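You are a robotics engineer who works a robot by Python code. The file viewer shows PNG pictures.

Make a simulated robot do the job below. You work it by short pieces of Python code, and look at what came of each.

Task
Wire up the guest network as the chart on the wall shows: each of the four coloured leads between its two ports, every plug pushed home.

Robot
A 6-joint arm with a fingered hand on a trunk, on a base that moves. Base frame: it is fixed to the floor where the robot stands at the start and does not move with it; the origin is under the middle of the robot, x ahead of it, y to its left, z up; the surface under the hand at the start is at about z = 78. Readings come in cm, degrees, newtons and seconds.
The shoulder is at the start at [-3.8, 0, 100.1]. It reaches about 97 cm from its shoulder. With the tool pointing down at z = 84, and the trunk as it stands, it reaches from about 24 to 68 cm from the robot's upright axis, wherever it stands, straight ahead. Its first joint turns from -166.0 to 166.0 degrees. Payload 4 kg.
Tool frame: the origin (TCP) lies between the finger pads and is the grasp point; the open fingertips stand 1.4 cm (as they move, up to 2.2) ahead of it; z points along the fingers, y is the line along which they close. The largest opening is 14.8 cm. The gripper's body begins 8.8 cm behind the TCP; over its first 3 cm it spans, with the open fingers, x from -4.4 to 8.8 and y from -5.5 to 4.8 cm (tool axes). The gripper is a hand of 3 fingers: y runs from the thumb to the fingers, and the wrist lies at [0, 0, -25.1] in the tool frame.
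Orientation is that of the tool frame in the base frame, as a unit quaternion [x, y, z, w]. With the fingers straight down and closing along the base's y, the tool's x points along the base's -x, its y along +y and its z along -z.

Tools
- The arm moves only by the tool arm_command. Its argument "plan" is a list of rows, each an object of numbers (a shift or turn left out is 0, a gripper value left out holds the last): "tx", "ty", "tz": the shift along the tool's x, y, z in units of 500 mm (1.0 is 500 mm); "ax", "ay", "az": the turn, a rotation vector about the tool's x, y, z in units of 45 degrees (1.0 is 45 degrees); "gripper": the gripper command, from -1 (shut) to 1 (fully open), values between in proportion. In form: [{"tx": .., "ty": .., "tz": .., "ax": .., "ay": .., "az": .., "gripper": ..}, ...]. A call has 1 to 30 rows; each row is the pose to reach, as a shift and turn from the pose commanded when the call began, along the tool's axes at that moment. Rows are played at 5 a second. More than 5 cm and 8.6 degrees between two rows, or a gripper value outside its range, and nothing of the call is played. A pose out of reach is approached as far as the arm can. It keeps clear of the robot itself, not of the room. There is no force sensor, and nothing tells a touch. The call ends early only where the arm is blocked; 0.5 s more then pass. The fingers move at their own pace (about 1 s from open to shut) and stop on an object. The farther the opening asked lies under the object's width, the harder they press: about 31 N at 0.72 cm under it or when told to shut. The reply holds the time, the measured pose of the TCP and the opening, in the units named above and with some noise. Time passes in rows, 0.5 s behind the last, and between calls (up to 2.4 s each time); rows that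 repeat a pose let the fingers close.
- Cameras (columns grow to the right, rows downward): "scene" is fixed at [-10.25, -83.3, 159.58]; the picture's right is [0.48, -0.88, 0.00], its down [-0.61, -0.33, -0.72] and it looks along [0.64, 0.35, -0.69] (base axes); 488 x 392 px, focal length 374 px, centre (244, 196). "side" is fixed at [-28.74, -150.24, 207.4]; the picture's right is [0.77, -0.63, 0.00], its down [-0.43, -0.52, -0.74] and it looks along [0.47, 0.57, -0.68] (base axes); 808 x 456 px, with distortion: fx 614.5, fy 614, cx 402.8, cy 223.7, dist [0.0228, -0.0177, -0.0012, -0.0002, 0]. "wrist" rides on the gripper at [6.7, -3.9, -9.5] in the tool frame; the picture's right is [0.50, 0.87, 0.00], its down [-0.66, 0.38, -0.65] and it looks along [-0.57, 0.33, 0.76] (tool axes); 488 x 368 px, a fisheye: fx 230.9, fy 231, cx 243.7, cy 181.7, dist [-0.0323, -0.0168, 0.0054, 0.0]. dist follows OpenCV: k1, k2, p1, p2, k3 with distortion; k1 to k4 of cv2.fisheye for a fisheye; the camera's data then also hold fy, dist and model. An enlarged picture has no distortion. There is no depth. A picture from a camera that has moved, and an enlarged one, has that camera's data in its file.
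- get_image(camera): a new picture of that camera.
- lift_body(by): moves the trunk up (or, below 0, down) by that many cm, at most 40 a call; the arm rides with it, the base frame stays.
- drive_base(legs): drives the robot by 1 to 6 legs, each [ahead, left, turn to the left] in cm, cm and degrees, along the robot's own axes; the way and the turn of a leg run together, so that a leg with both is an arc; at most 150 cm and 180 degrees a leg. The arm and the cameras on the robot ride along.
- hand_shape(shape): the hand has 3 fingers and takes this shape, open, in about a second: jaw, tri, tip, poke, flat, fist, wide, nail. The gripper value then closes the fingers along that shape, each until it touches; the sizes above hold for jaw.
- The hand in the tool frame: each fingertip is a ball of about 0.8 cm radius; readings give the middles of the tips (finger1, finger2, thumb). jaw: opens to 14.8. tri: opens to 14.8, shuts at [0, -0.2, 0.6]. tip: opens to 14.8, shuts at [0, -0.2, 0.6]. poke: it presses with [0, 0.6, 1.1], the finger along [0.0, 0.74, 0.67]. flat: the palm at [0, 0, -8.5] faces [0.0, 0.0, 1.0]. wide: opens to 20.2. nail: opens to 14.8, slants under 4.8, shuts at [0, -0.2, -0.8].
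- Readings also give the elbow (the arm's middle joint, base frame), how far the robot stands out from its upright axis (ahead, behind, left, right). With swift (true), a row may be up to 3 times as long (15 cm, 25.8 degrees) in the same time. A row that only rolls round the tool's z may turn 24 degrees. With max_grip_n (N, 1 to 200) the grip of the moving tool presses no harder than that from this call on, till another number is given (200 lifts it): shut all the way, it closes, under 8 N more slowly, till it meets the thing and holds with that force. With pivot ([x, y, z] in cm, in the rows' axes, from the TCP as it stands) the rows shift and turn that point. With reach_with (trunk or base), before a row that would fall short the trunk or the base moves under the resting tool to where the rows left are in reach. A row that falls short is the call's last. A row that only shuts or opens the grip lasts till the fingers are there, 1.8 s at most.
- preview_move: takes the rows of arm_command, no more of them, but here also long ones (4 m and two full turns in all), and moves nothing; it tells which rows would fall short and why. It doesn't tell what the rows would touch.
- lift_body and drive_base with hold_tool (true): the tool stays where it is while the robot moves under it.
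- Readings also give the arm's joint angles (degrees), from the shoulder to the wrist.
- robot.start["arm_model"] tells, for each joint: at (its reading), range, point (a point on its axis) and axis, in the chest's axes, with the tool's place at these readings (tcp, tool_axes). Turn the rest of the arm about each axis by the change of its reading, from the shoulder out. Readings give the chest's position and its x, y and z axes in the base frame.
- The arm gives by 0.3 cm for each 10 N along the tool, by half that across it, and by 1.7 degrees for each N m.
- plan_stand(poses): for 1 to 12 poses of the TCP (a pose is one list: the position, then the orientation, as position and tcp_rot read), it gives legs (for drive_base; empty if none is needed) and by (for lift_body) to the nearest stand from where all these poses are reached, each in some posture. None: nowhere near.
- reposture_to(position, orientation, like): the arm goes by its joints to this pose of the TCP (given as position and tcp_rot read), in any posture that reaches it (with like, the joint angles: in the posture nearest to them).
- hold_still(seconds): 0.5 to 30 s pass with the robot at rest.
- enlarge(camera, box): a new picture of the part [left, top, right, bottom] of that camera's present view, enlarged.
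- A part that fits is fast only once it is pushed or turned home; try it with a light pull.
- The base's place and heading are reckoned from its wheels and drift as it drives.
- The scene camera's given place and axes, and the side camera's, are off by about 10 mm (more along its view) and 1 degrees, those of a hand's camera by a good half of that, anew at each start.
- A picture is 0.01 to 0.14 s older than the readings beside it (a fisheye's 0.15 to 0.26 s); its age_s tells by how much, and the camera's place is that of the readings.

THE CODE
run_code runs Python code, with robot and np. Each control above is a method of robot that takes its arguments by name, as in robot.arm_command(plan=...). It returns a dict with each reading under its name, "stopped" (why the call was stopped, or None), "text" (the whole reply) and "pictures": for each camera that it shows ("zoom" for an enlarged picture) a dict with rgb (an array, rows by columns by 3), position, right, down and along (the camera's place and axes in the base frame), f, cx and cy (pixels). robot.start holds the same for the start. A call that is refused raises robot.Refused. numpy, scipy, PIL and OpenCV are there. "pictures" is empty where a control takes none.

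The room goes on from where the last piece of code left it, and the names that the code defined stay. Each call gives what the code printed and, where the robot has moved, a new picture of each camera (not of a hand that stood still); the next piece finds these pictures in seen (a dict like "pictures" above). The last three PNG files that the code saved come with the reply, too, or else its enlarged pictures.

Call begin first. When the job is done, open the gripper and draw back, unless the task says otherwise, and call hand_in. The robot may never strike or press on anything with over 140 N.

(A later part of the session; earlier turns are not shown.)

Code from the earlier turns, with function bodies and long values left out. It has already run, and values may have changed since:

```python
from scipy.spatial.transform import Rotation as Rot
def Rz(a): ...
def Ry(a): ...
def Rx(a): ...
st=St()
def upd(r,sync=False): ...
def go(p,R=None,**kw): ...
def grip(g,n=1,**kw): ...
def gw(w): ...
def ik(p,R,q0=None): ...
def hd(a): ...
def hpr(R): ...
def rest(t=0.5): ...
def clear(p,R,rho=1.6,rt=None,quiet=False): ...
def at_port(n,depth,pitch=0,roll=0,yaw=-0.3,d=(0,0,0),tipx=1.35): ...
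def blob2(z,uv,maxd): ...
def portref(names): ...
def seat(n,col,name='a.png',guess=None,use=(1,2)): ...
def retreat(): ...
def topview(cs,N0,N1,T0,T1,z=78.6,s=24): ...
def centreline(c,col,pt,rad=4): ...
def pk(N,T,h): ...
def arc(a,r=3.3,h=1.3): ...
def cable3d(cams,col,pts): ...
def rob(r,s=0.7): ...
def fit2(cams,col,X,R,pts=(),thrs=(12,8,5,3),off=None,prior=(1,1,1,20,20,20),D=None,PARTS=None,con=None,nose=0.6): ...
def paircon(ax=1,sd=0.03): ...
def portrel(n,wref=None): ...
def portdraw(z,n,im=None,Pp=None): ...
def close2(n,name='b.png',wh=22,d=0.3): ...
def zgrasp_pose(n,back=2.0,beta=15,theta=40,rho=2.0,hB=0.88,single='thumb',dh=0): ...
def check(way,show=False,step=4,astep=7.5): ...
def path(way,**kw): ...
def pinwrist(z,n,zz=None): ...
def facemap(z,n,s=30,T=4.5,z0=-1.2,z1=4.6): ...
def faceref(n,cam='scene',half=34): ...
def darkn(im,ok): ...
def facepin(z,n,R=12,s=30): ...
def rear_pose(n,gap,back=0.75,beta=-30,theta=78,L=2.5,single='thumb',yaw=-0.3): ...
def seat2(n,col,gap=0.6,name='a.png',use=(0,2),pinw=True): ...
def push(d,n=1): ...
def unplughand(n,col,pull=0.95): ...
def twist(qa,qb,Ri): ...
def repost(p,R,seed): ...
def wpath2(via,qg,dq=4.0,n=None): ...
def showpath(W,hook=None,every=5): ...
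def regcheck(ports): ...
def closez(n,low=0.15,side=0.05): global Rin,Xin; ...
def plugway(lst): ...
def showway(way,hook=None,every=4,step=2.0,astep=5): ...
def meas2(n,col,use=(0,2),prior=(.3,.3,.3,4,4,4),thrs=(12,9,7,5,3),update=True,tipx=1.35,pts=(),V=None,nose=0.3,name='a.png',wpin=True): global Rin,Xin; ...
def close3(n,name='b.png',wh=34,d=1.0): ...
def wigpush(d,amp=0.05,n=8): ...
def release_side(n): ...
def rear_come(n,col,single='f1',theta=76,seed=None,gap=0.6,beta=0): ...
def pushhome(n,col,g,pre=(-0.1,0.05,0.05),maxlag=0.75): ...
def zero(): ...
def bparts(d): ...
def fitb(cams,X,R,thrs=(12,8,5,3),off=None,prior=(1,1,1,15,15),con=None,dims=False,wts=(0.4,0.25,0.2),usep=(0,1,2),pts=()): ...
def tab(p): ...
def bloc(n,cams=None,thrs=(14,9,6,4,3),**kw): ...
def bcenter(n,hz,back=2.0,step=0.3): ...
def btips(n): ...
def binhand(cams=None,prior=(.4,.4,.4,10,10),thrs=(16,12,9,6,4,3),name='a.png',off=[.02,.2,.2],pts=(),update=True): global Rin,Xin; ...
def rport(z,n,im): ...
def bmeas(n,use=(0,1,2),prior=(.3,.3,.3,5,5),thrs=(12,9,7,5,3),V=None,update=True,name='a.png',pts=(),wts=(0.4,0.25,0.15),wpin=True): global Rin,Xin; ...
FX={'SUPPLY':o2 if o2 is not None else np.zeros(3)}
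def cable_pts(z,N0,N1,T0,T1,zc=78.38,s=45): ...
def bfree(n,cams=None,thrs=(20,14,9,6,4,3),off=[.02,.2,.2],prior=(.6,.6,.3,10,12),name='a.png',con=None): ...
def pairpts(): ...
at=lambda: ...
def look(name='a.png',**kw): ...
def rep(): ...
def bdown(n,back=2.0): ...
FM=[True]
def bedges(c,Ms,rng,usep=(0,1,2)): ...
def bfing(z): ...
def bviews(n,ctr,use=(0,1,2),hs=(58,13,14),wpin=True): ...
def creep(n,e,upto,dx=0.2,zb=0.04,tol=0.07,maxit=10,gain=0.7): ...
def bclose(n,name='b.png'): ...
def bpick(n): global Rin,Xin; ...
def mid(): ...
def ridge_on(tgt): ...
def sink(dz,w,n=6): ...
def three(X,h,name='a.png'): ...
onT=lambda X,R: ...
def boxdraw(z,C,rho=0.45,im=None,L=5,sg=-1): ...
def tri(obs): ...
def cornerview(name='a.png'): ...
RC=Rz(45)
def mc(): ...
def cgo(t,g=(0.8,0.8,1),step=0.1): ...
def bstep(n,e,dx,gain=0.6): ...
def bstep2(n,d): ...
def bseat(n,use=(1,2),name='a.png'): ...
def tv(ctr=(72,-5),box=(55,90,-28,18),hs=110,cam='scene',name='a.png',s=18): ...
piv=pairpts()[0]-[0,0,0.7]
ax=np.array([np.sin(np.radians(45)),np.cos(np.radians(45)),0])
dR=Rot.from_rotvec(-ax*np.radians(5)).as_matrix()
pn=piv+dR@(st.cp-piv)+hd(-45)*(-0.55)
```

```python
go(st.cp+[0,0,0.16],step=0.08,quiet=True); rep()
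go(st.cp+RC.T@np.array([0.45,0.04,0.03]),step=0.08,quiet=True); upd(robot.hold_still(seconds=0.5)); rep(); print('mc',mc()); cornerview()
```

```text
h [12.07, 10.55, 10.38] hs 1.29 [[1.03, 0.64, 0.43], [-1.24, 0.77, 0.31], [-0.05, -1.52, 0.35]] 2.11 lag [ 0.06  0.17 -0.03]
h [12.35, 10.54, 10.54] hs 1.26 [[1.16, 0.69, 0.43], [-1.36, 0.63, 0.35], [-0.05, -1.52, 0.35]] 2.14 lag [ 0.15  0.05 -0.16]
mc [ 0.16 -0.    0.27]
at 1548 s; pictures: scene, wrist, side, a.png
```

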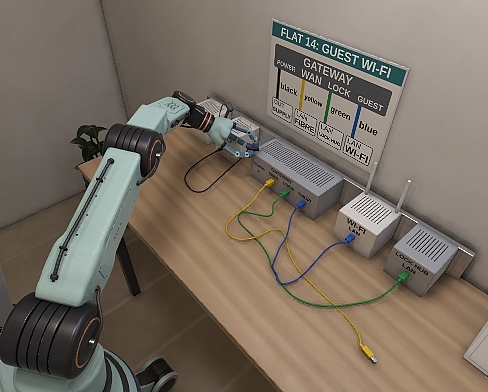

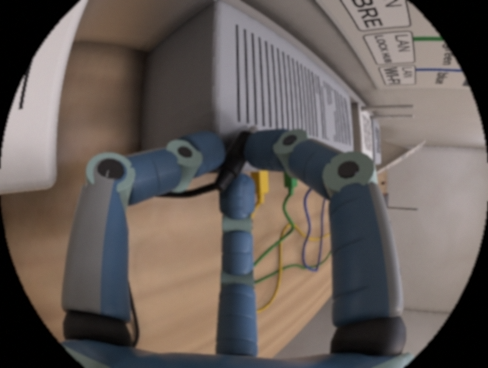

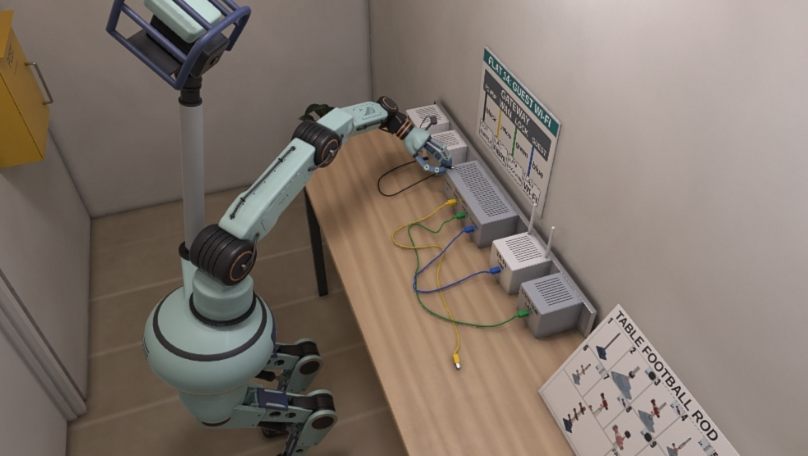

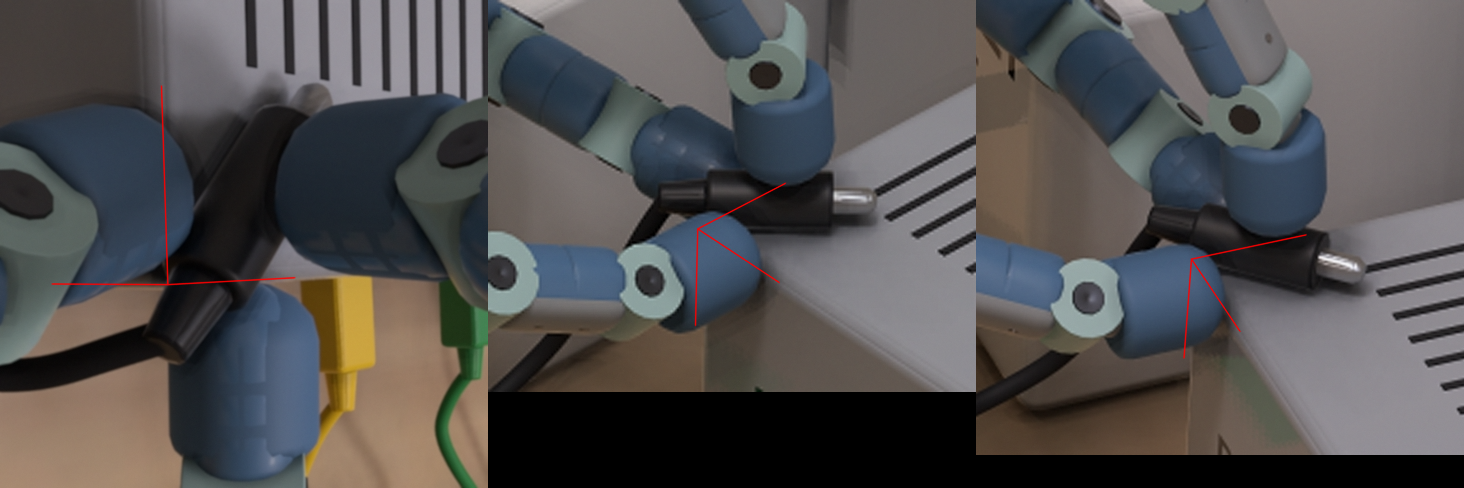

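```python
go(st.cp+[0,0,-0.22],step=0.08,quiet=True); rep()
go(st.cp+RC.T@np.array([-0.55,0,0]),step=0.08,quiet=True); upd(robot.hold_still(seconds=0.5)); rep(); print('mc',mc()); cornerview('b.png')
go(st.cp+[0,0,0.26],step=0.08,quiet=True); upd(robot.hold_still(seconds=0.5)); rep()
go(st.cp+RC.T@np.array([0.5,0.0,0.0]),step=0.08,quiet=True); upd(robot.hold_still(seconds=0.5)); rep(); print('mc',mc()); cornerview('c.png')
```

```text
h [12.29, 10.3, 10.32] hs 1.29 [[1.35, 0.82, 0.37], [-1.33, 0.83, 0.45], [0.0, -1.38, 0.4]] 2.11 lag [ 0.05 -0.09 -0.09]
h [12.02, 10.33, 10.31] hs 1.29 [[1.19, 0.67, 0.52], [-1.21, 0.73, 0.45], [0.07, -1.5, 0.4]] 2.14 lag [ 0.16  0.14 -0.08]
mc [-0.19 -0.05  0.05]
h [12.15, 10.45, 10.49] hs 1.29 [[1.03, 0.65, 0.37], [-1.31, 0.69, 0.41], [0.07, -1.5, 0.4]] 2.19 lag [0.05 0.07 0.  ]
h [12.14, 10.44, 10.37] hs 1.25 [[1.18, 0.68, 0.4], [-1.16, 0.68, 0.4], [0.07, -1.5, 0.4]] 2.04 lag [ 0.08 -0.    0.12]
mc [0.25 0.14 0.13]
at 1556 s; pictures: scene, wrist, side, b.png, c.png
```

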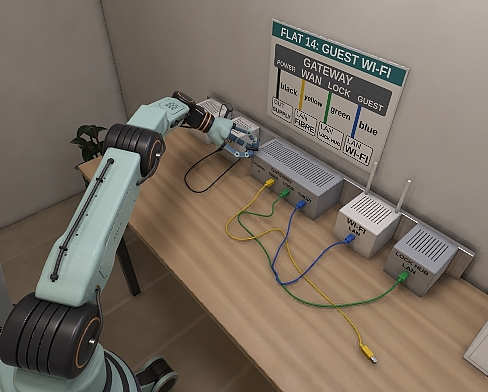

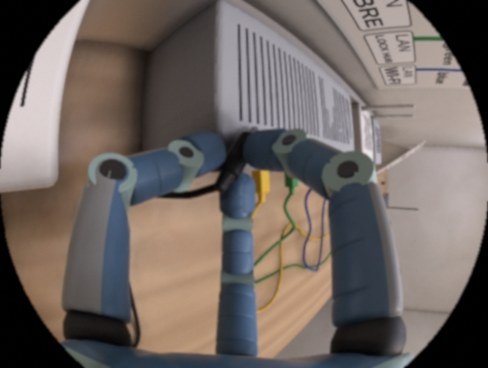

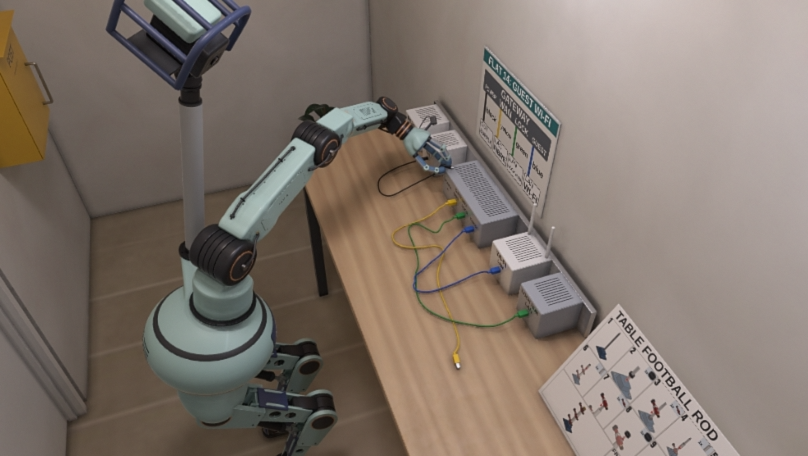

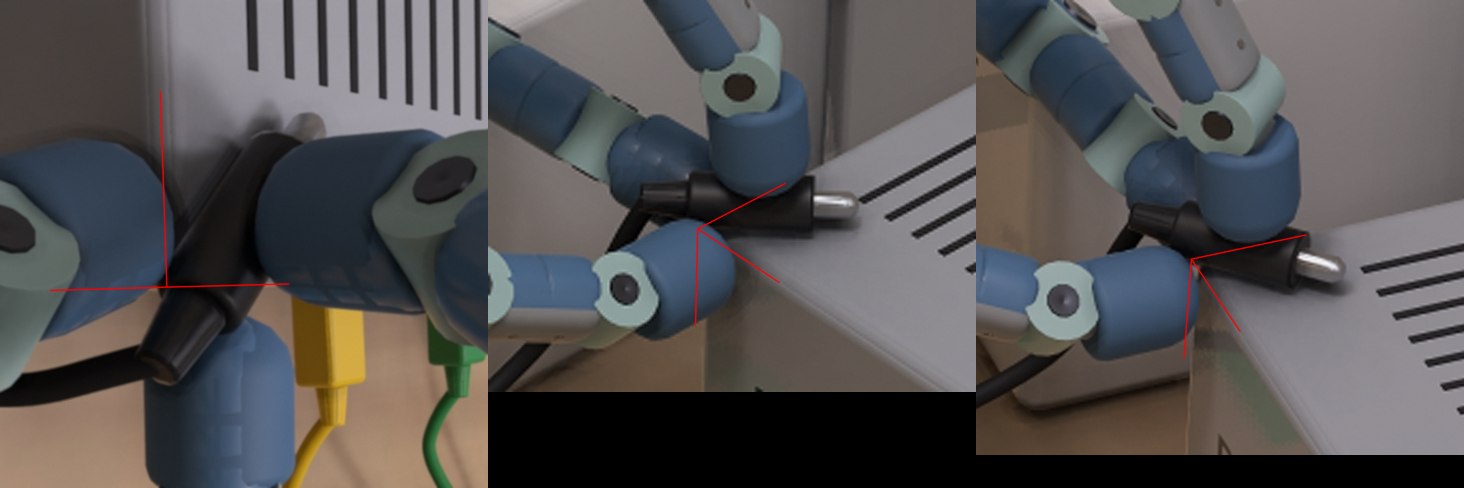

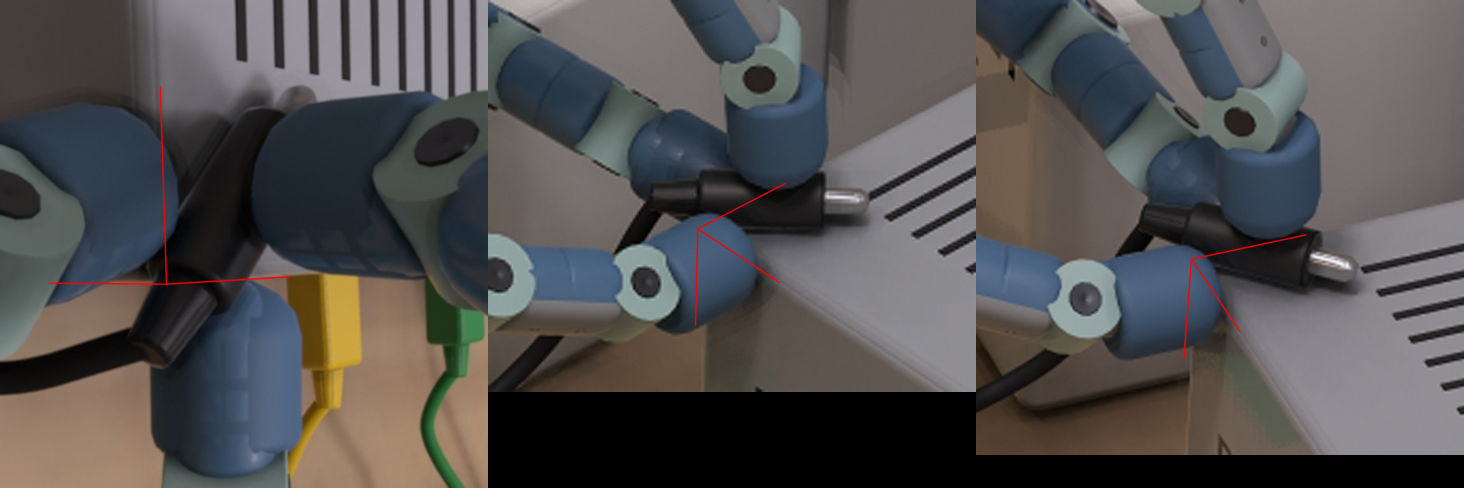

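```python
go(st.cp+[0,0,-0.08],step=0.08,quiet=True)
grip(gw(0.8),4,max_grip_n=7); rep(); print('mc',mc()); cornerview('b.png')
go(st.cp+RC.T@np.array([-0.3,-0.03,0.05]),step=0.06,quiet=True); upd(robot.hold_still(seconds=0.5)); rep(); print('mc',mc()); cornerview('c.png')
```

```text
grip 1.94 [[1.18, 0.68, 0.4], [-1.16, 0.68, 0.4], [0.01, -1.48, 0.52]] None
h [12.1, 10.4, 10.23] hs 1.23 [[1.18, 0.68, 0.4], [-1.16, 0.68, 0.4], [0.01, -1.48, 0.52]] 1.94 lag [0.09 0.01 0.08]
mc [0.3  0.1  0.04]
h [12.2, 10.54, 10.37] hs 1.12 [[1.07, 0.78, 0.33], [-1.07, 0.61, 0.39], [-0.02, -1.36, 0.5]] 1.65 lag [0.04 0.07 0.03]
mc [0.08 0.06 0.18]
at 1559 s; pictures: scene, wrist, side, b.png, c.png
```

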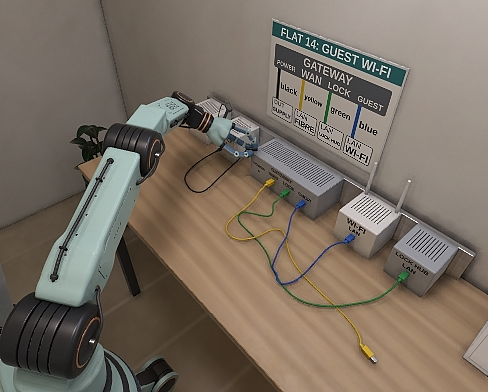

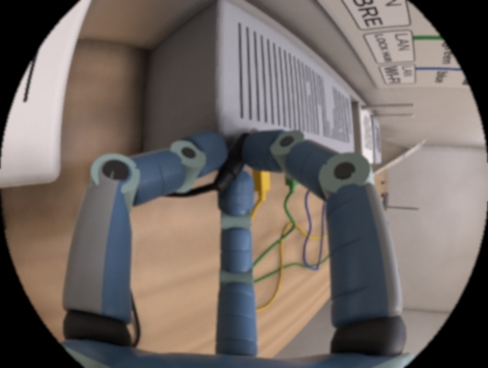

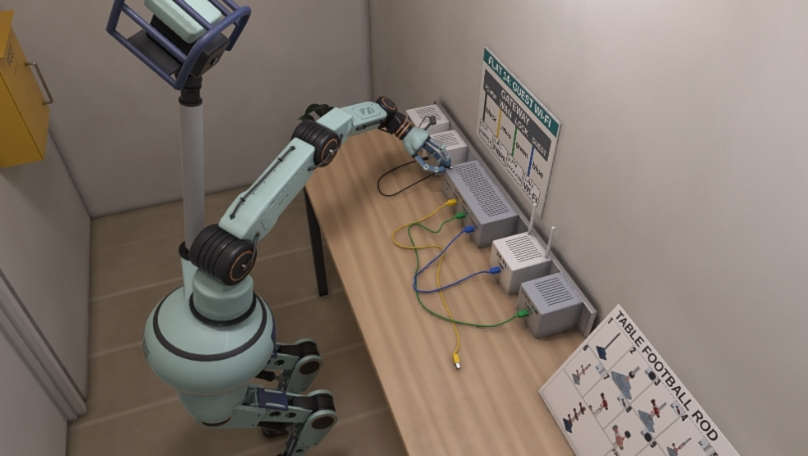

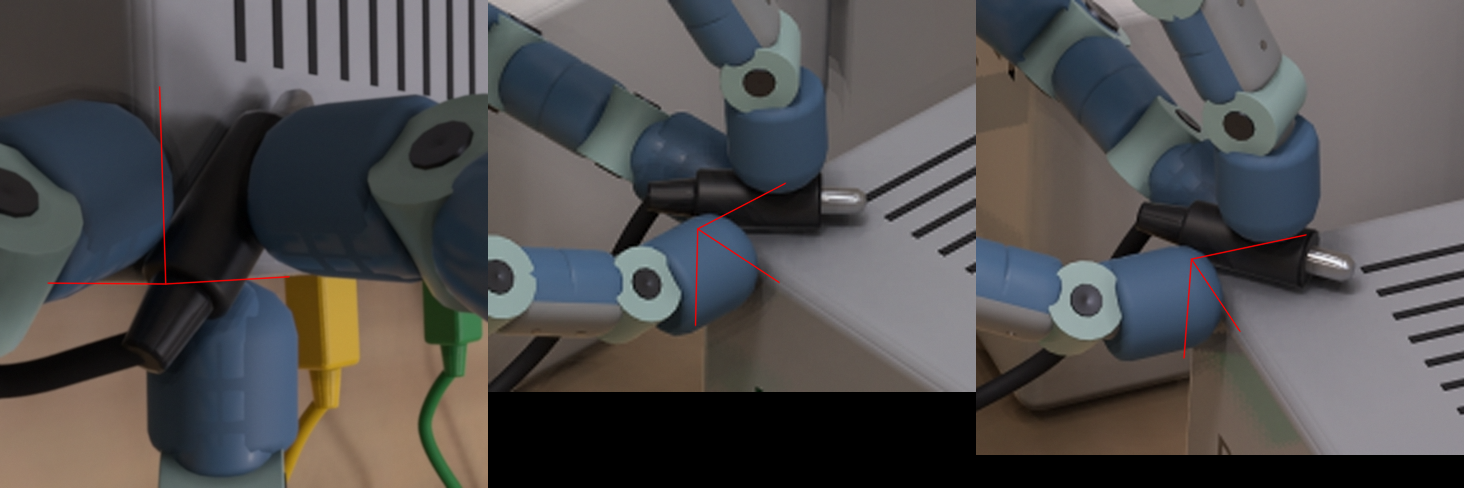

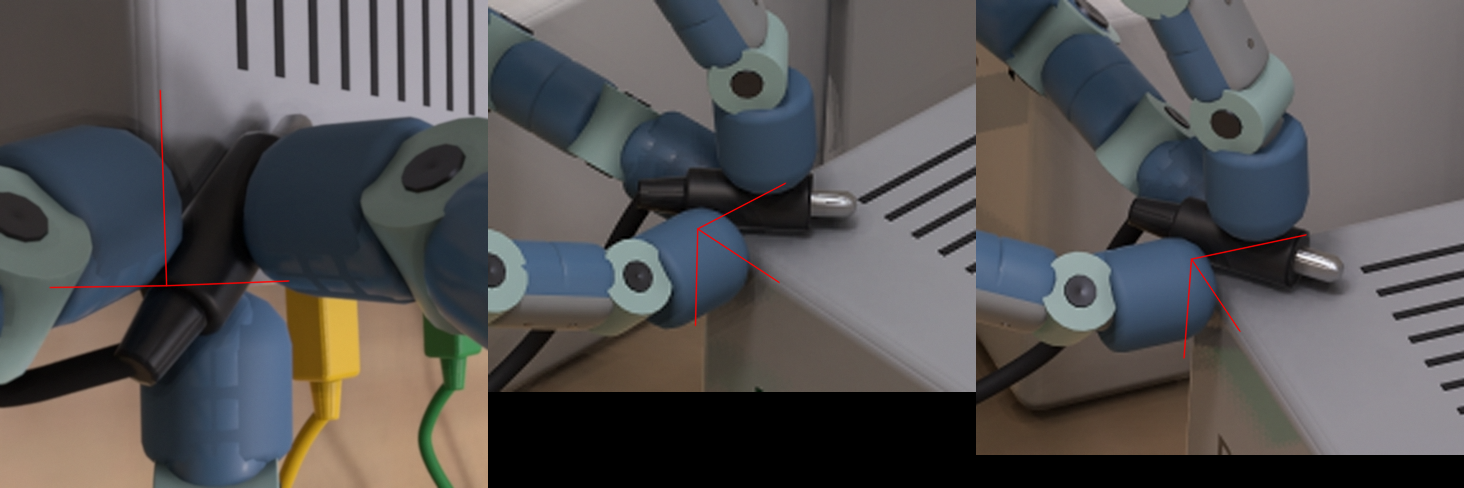

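```python
grip(gw(0.6),3,max_grip_n=8); rep()
go(st.cp+[0,0,0.4],step=0.08,quiet=True); upd(robot.hold_still(seconds=0.5)); rep(); cornerview('b.png')
if st.r['grip_width']>1.0:
    go(st.cp+[0,0,0.9],step=0.12,quiet=True); rep(); cornerview('c.png')
```

```text
grip 1.69 [[1.06, 0.58, 0.35], [-1.07, 0.61, 0.39], [-0.08, -1.31, 0.35]] None
h [12.1, 10.55, 10.44] hs 1.08 [[1.06, 0.58, 0.35], [-1.07, 0.61, 0.39], [-0.08, -1.31, 0.35]] 1.69 lag [0.05 0.08 0.02]
h [12.46, 10.91, 10.8] hs 1.04 [[1.06, 0.58, 0.35], [-1.04, 0.54, 0.36], [-0.08, -1.31, 0.35]] 1.65 lag [0.12 0.03 0.06]
h [13.33, 11.88, 11.76] hs 1.11 [[0.99, 0.6, 0.44], [-1.11, 0.66, 0.35], [-0.08, -1.31, 0.35]] 1.58 lag [ 0.03 -0.01  0.  ]
at 1564 s; pictures: scene, wrist, side, b.png, c.png
```

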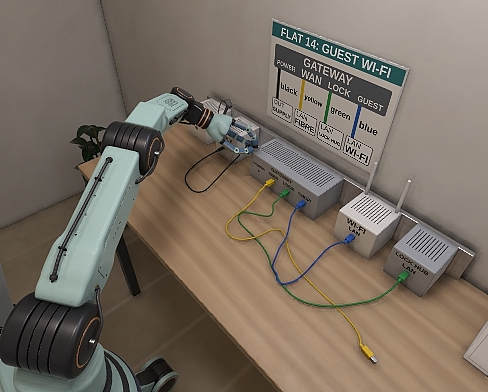

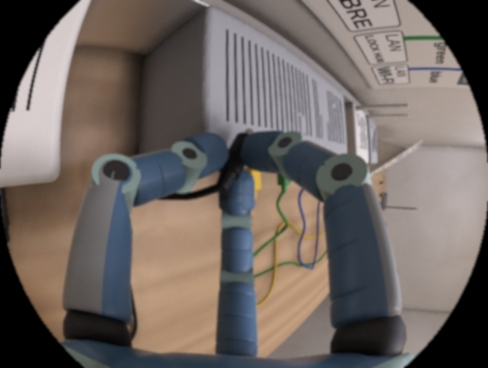

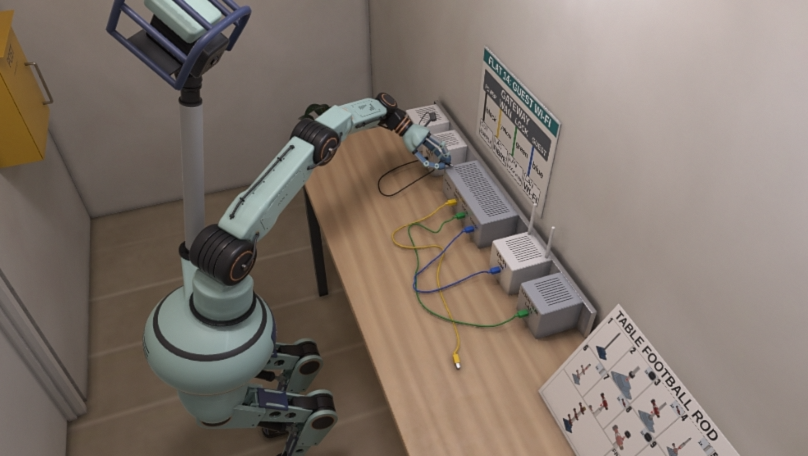

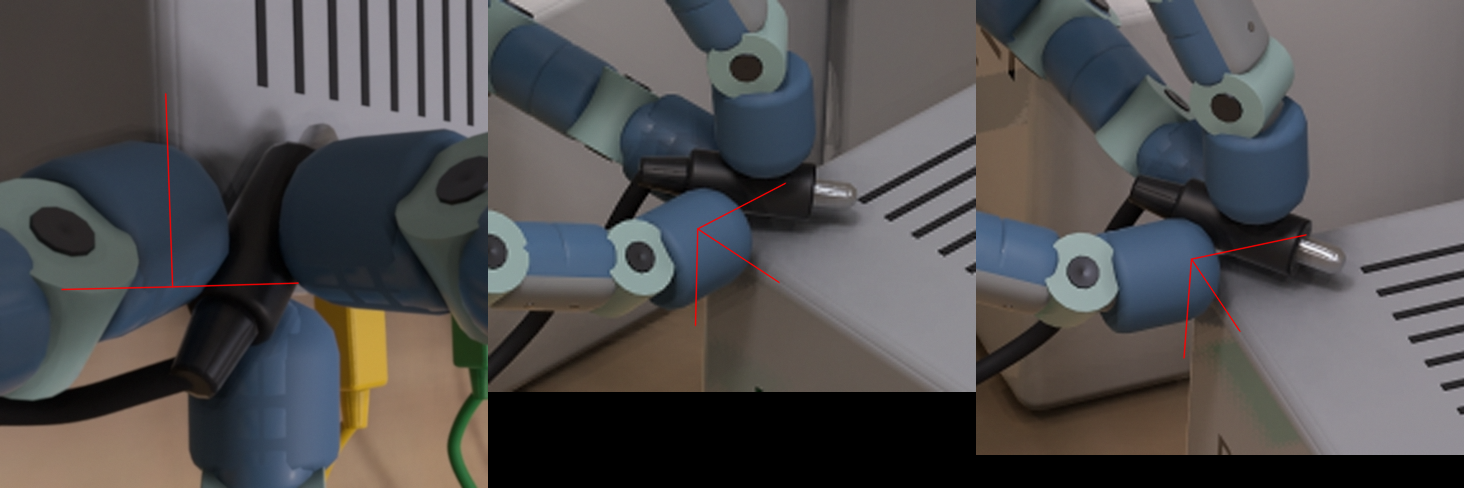

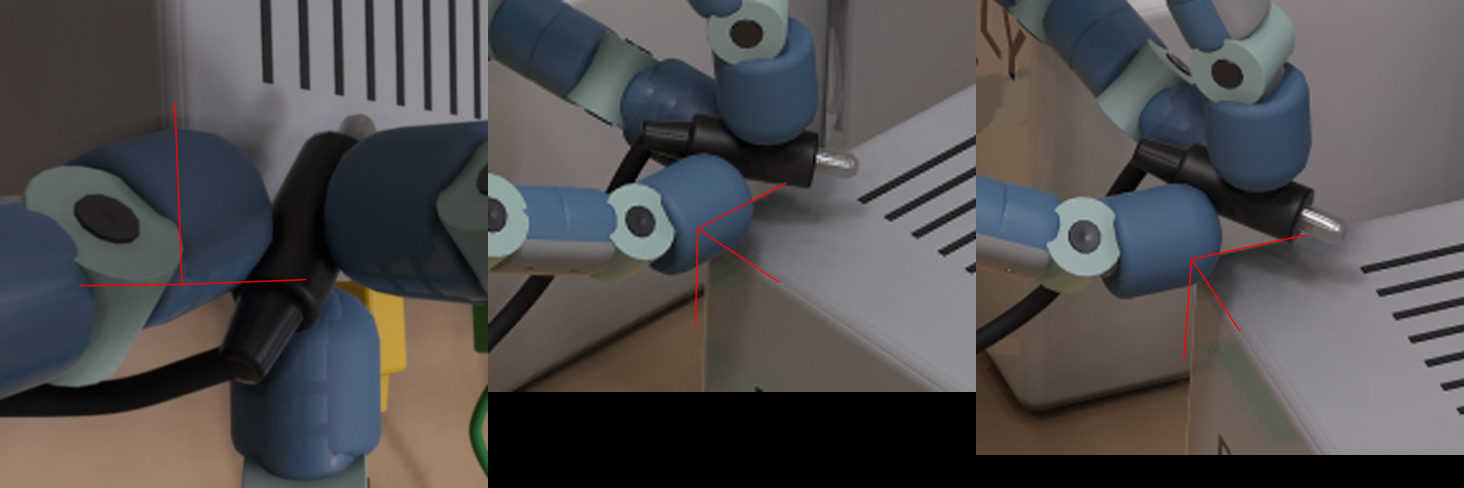

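```python
Xw=mid()+hd(-43)*2.1+[0,0,0.15]; Xin,Rin=st.R.T@(Xw-st.p),st.R.T@(Rz(-43)@Ry(8))
way=plugway([([84,-10.5,91],-42,7,0),([78.5,-10,88],-35,4,0),([77,-13,83],-20,0,0)])
showway(way,step=0.8,astep=2.5,every=5)
path(way,step=0.8,astep=2.5); rep(); look(); print('theta',np.degrees(np.arcsin(Rin[2,0])))
```

```text
[ 85. -11.  91.] j [-40.  56.  46. 111. -77. -15.] e 0.0 hpr [-43.   8.   0.] clear [10.9  0.5] 
[82. -9. 92.] j [-43.  54.  50. 110. -79. -12.] e 0.0 hpr [-42.   7.   0.] clear [11.6  2.1] 
[79. -9. 90.] j [-45.  49.  66. 106. -75.  -3.] e 0.0 hpr [-38.   5.   0.] clear [9.8 4.6] 
[77. -9. 88.] j [-47.  45.  79.  99. -71.   6.] e 0.0 hpr [-33.   4.   0.] clear [7.8 7.2] 
[ 76. -11.  85.] j [-45.  42.  92.  87. -65.  17.] e 0.0 hpr [-25.   1.   0.] clear [4.9 8.2] 
[ 75. -12.  83.] j [-44.  42.  99.  78. -64.  24.] e 0.0 hpr [-20.   0.   0.] clear [3.1 8.7] 
rows 24 max jump 3.6258548809211604
at [ 75.07 -12.23  83.49] err [0.04 0.03 0.17] [-0.14  0.24 -0.08] w 1.58 j [-43.9, 41.4, 0.0, 99.3, 78.4, -63.4, 23.6]
h [6.24, 4.64, 4.52] hs 1.08 [[1.06, 0.58, 0.44], [-1.01, 0.61, 0.44], [0.02, -1.28, 0.53]] 1.58 lag [-0.04 -0.03 -0.17]
in hand [0.45 0.17 2.13] world [ 77.08 -12.97  83.06] [-21.92   1.29  -0.24] sd [0.05 0.03 0.09 0.86 0.8 ] off [[0.0, 0.0, 0.0], [-0.2, -0.01, -0.04], [-0.08, -0.03, -0.14]]
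 tips [[-1.28, -0.03, 1.33], [-1.97, -1.11, -0.3], [-1.9, 1.04, -0.41]]
theta 67.33212040101512
at 1569 s; pictures: scene, wrist, side, a.png
```

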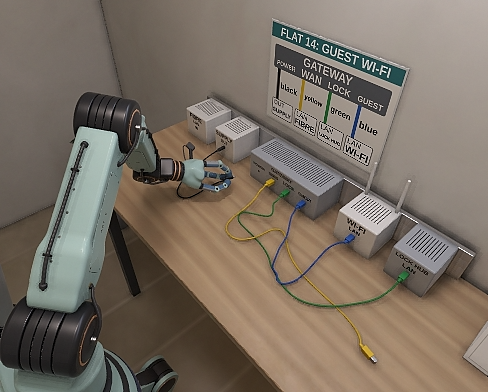

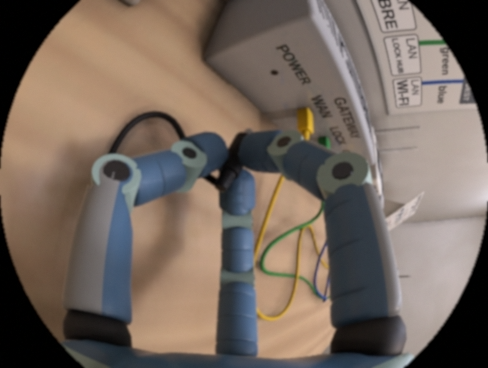

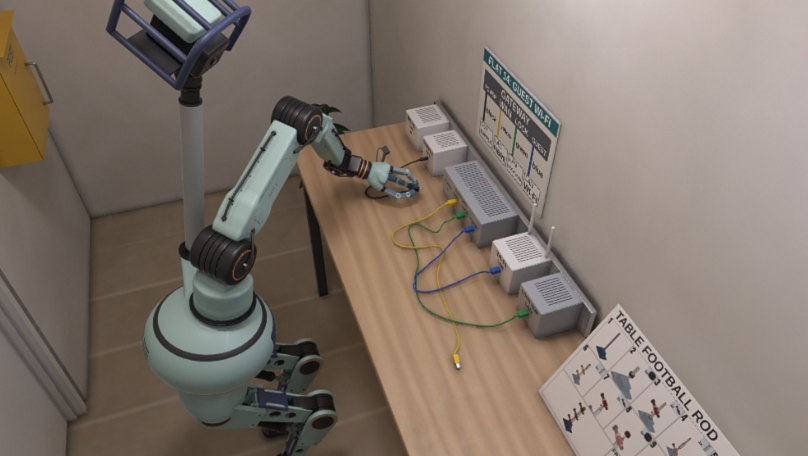

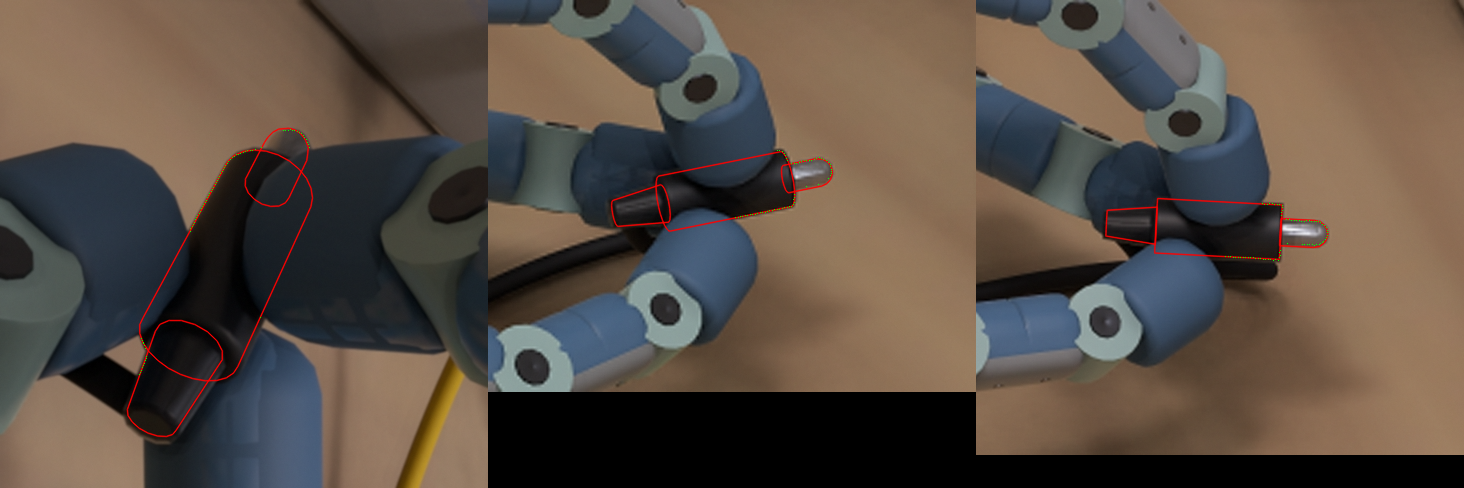

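```python
grip(gw(0.3),4,max_grip_n=13); upd(robot.hold_still(seconds=0.5)); rep(); look(name='b.png')
Rin=Rin@Rx(-hpr(st.R@Rin)[2]); print('theta',np.degrees(np.arcsin(Rin[2,0])))
way=[at_port('POWER',-5,0,0,-0.3,tipx=0.95,d=(0,0.5,0.4)),at_port('POWER',-1.7,0,0,-0.3,tipx=0.95)]
showway(way,step=0.8,astep=2.5,every=3)
print(ik(*at_port('POWER',0.95,0,0,-0.3,tipx=0.95),st.r['joint angles']), clear(*at_port('POWER',0.95,0,0,-0.3,tipx=0.95)))
```

```text
grip 1.46 [[0.88, 0.44, 0.46], [-1.01, 0.61, 0.44], [0.02, -1.28, 0.53]] None
h [6.03, 4.64, 4.52] hs 1.08 [[0.88, 0.44, 0.46], [-1.01, 0.61, 0.44], [0.02, -1.28, 0.53]] 1.45 lag [-0.04 -0.03 -0.17]
in hand [0.36 0.19 2.19] world [ 77.08 -13.04  82.98] [-22.66   2.79  -0.2 ] sd [0.06 0.03 0.1  0.88 0.85] off [[0.0, 0.0, 0.0], [-0.21, -0.01, -0.02], [-0.09, -0.03, -0.13]]
 tips [[-1.4, 0.05, 1.16], [-1.97, -1.07, -0.27], [-1.92, 1.08, -0.38]]
theta 68.83784786359249
[ 75. -13.  83.] j [-43.  41. 101.  74. -62.  26.] e 0.0 hpr [-20.   2.   0.] clear [3.2 8.4] 
[ 76. -14.  83.] j [-40.  38. 107.  62. -59.  31.] e 0.0 hpr [-13.   1.   0.] clear [3.3 7.6] 
[ 77. -15.  84.] j [-36.  36. 112.  49. -56.  36.] e 0.0 hpr [-5.  1.  0.] clear [3.3 6.8] 
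[ 78. -16.  84.] j [-32.  36. 113.  39. -55.  40.] e 0.0 hpr [-0.  0.  0.] clear [3.3 5.5] 
[ 80. -16.  83.] j [-30.  37. 110.  38. -53.  39.] e 0.0 hpr [-0.  0.  0.] clear [3.1 3.6] 
[ 81. -16.  83.] j [-30.  38. 109.  38. -52.  39.] e 0.0 hpr [-0.  0.  0.] clear [3.  2.9] 
rows 14 max jump 4.765996743446642
table: [('thdip', np.float64(2.99)), ('f2dip', np.float64(3.09)), ('thpip', np.float64(3.17)), ('thmid', np.float64(3.26))] boxes: [('f1tip', np.float64(0.26)), ('f1dip', np.float64(1.09)), ('f2tip', np.float64(1.11))]
(array([-28.4 ,  39.32,   0.  , 103.79,  37.79, -48.76,  36.9 ]), np.float64(2.3481310512859394e-06)) (np.float64(2.994928272524632), np.float64(0.25524243005502745))
at 1571 s; pictures: scene, wrist, side, b.png
```

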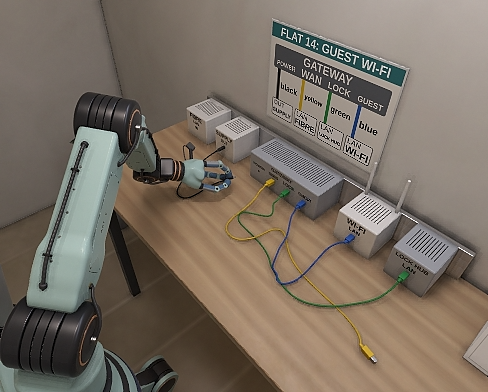

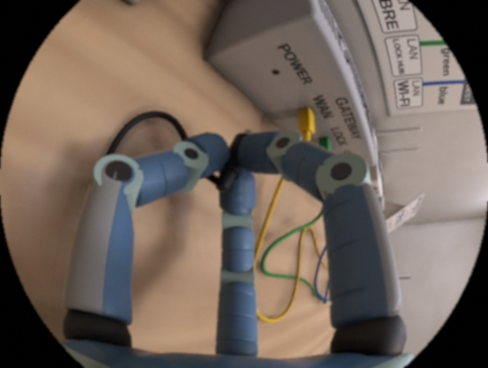

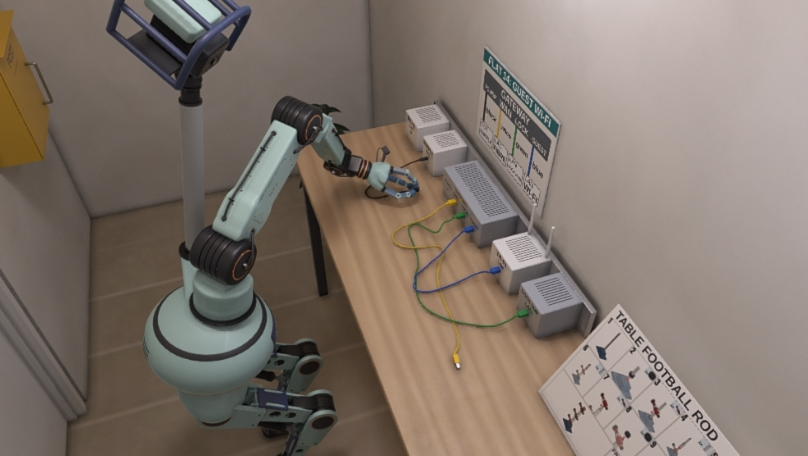

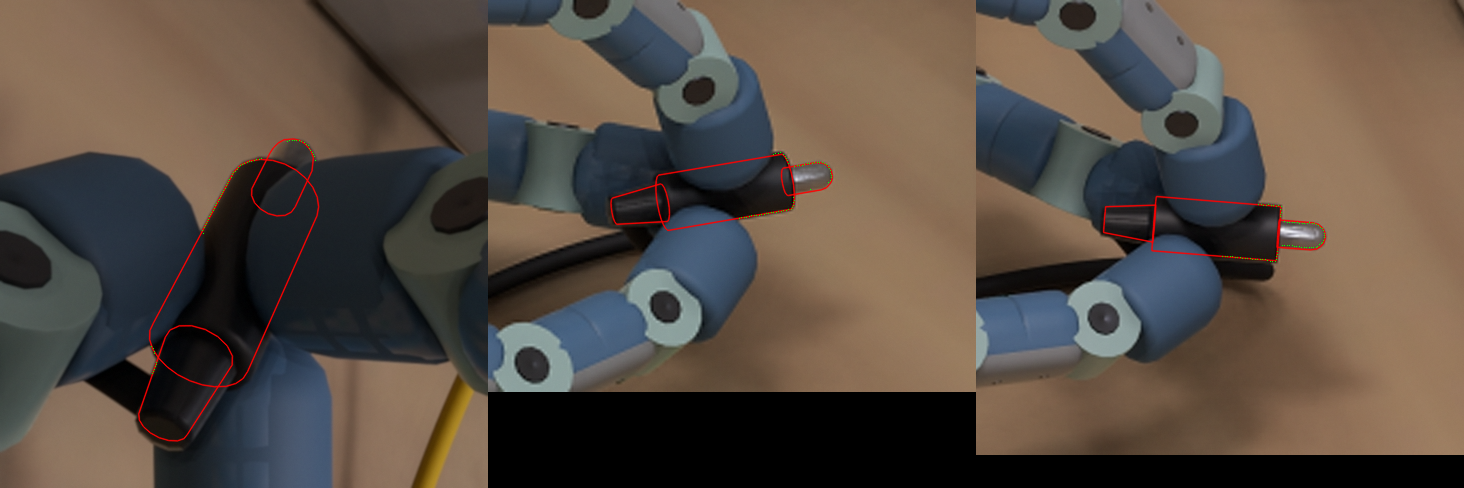

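```python
path(way,step=0.8,astep=2.5); rest(); FM[0]=True
e,Ro=bmeas('POWER'); rep()
o=pinwrist(bmeas.V[0],'POWER')
```

```text
at [ 80.7  -16.04  83.11] err [-0.11 -0.02 -0.15] [-0.21  0.3  -0.02] w 1.47 j [-29.9, 37.5, 0.0, 108.7, 38.3, -51.6, 38.1]
rest [ 80.69 -16.04  83.12] fk [ 80.73 -16.07  83.21] cmd [ 80.81 -16.02  83.26]
facepin 0.73 [0.07 0.1  0.04]
tip-port [-1.5   0.11  0.02] hpr [ 0.75 -0.25 -0.22] sd [0.03 0.02 0.03 0.86 0.87] moved [0.32 0.13 0.17] off [0.01 0.   0.01]
h [5.69, 4.28, 4.15] hs 1.08 [[0.88, 0.44, 0.46], [-1.01, 0.61, 0.44], [0.02, -1.28, 0.53]] 1.47 lag [0.12 0.02 0.14]
wrist area ratio 1.00 pin [ 0.02 -0.02  0.05]
at 1575 s; pictures: scene, wrist, side, a.png
```

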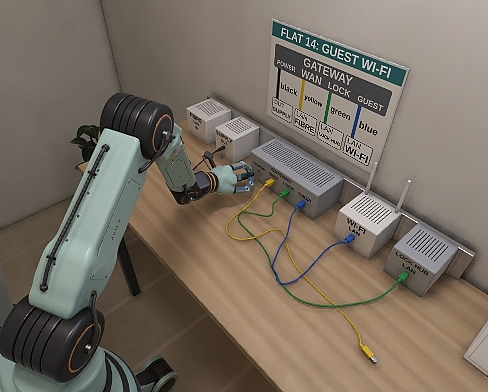

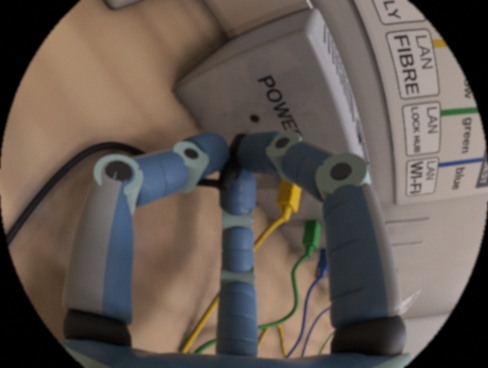

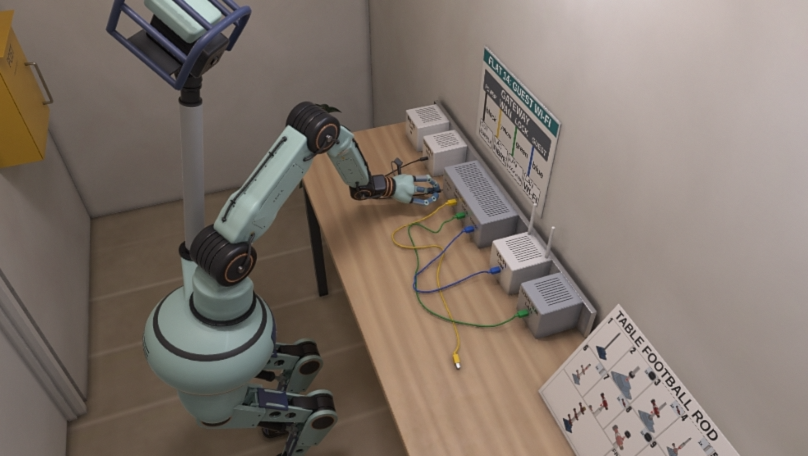

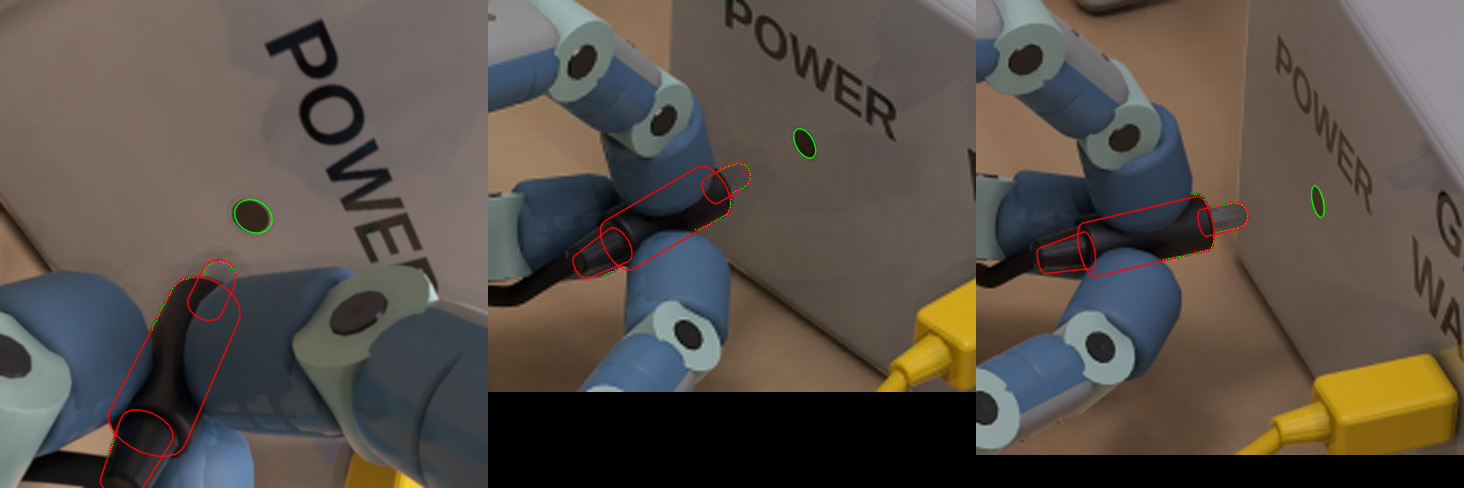

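```python
FX['POWER']=o.copy()
e,Ro=bmeas('POWER')
for k in range(7):
    if e[0]>-0.42: break
    e=bstep('POWER',e,min(0.3,-0.33-e[0]),gain=0.7)
bclose('POWER')
```

```text
facepin 0.75 [0.08 0.11 0.04]
tip-port [-1.5   0.09  0.05] hpr [ 0.84 -0.13 -0.22] sd [0.03 0.02 0.03 0.84 0.86] moved [ 0.   -0.02  0.03] off [0. 0. 0.]
facepin 0.69 [ 0.02  0.08 -0.03]
tip-port [-1.19 -0.08  0.06] hpr [ 0.29  0.21 -0.21] sd [0.03 0.02 0.03 0.84 0.86] moved [-0.12  0.05 -0.12] off [0. 0. 0.]
h [5.82, 4.4, 4.27] hs 1.08 [[0.88, 0.44, 0.46], [-1.01, 0.61, 0.44], [0.02, -1.28, 0.53]] 1.47 lag [-0.    0.18 -0.01]
facepin 0.72 [0.13 0.12 0.11]
tip-port [-0.91 -0.08 -0.  ] hpr [-0.21  1.   -0.22] sd [0.03 0.02 0.03 0.73 0.76] moved [ 0.04 -0.05  0.01] off [0. 0. 0.]
h [5.75, 4.34, 4.21] hs 1.08 [[0.88, 0.44, 0.46], [-1.01, 0.61, 0.44], [0.02, -1.28, 0.53]] 1.47 lag [0.05 0.18 0.  ]
facepin 0.74 [0.1  0.1  0.08]
tip-port [-0.67  0.03  0.  ] hpr [-0.06  0.58 -0.22] sd [0.03 0.02 0.03 0.82 0.84] moved [-0.05 -0.01 -0.09] off [0.01 0.   0.  ]
h [5.85, 4.44, 4.31] hs 1.08 [[0.88, 0.44, 0.46], [-1.01, 0.61, 0.44], [0.02, -1.28, 0.53]] 1.47 lag [ 0.06  0.12 -0.1 ]
facepin 0.75 [0.11 0.15 0.05]
tip-port [-0.34  0.06  0.02] hpr [-0.25  0.76 -0.12] sd [0.03 0.02 0.03 0.74 0.78] moved [-0.01  0.05 -0.03] off [0. 0. 0.]
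h [5.9, 4.48, 4.36] hs 1.08 [[0.88, 0.44, 0.46], [-1.01, 0.61, 0.44], [0.02, -1.28, 0.53]] 1.47 lag [ 0.03  0.11 -0.14]
at 1581 s; pictures: scene, wrist, side, a.png, b.png
```

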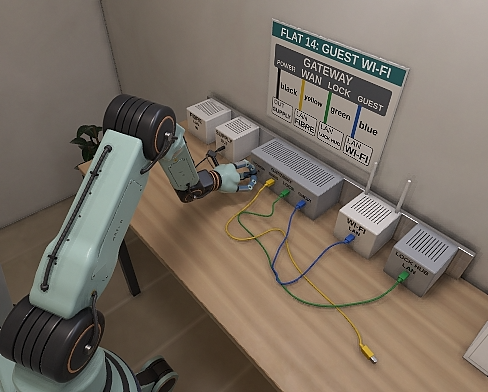

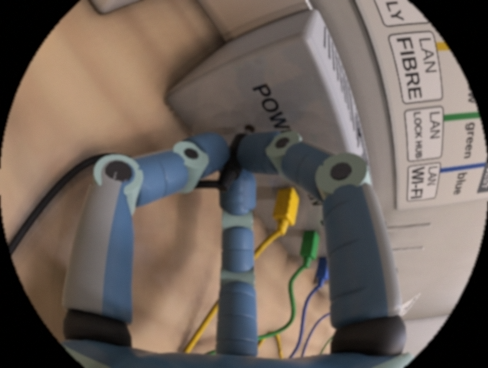

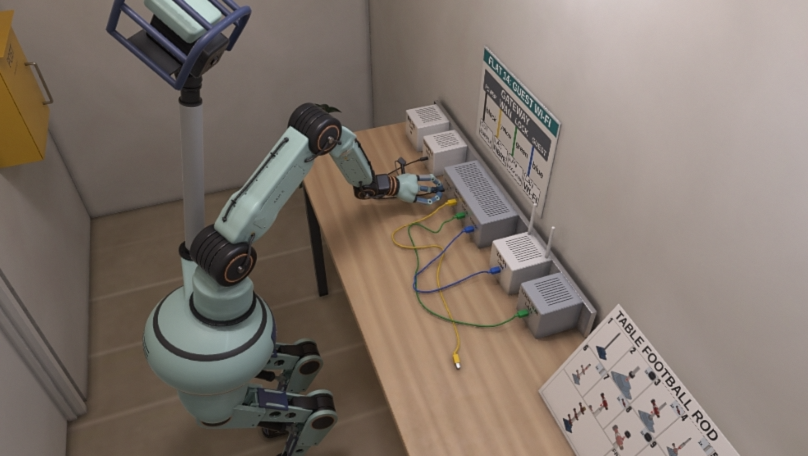

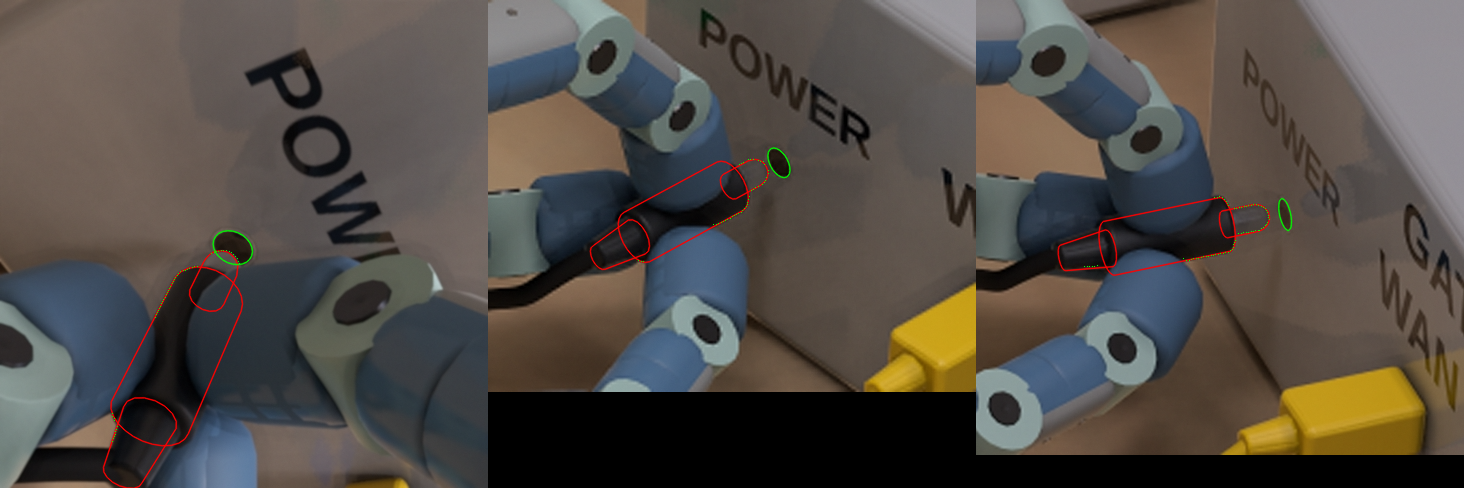

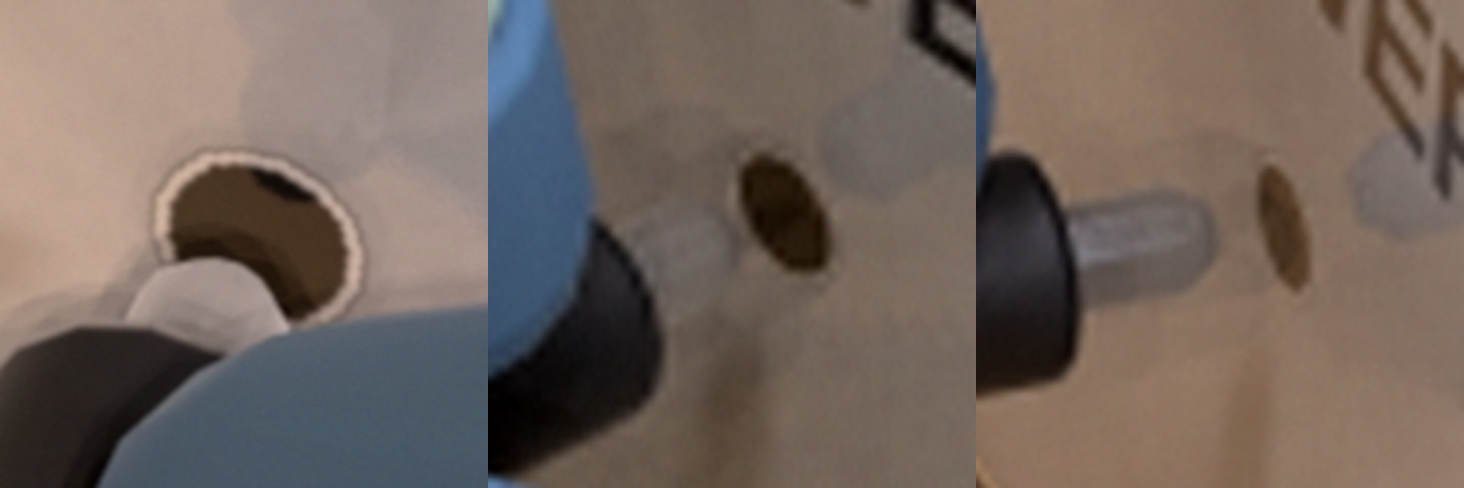

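```python
e=bstep('POWER',e,0.2,gain=0.7)
for k in range(6):
    if np.hypot(e[1],e[2])<0.06: break
    e=bstep('POWER',e,0.02,gain=0.7)
print('aligned',e)
if np.hypot(e[1],e[2])<0.07: e=bstep('POWER',e,0.13-e[0])
bclose('POWER')
```

```text
facepin 0.78 [0.1  0.07 0.09]
tip-port [-0.11  0.01  0.01] hpr [-0.12  0.8  -0.22] sd [0.03 0.02 0.03 0.77 0.79] moved [ 0.02 -0.1   0.19] off [0. 0. 0.]
h [5.69, 4.28, 4.15] hs 1.08 [[0.88, 0.44, 0.46], [-1.01, 0.61, 0.44], [0.02, -1.28, 0.53]] 1.47 lag [0.03 0.01 0.05]
aligned [-0.11  0.01  0.01]
facepin 0.79 [ 0.07  0.16 -0.02]
tip-port [ 0.08  0.   -0.01] hpr [ 0.5   2.75 -0.24] sd [0.03 0.02 0.03 0.74 0.82] moved [-0.08  0.05 -0.12] off [0. 0. 0.]
h [5.79, 4.38, 4.25] hs 1.08 [[0.88, 0.44, 0.46], [-1.01, 0.61, 0.44], [0.02, -1.28, 0.53]] 1.47 lag [-0.    0.06 -0.06]
at 1584 s; pictures: scene, wrist, side, a.png, b.png
```

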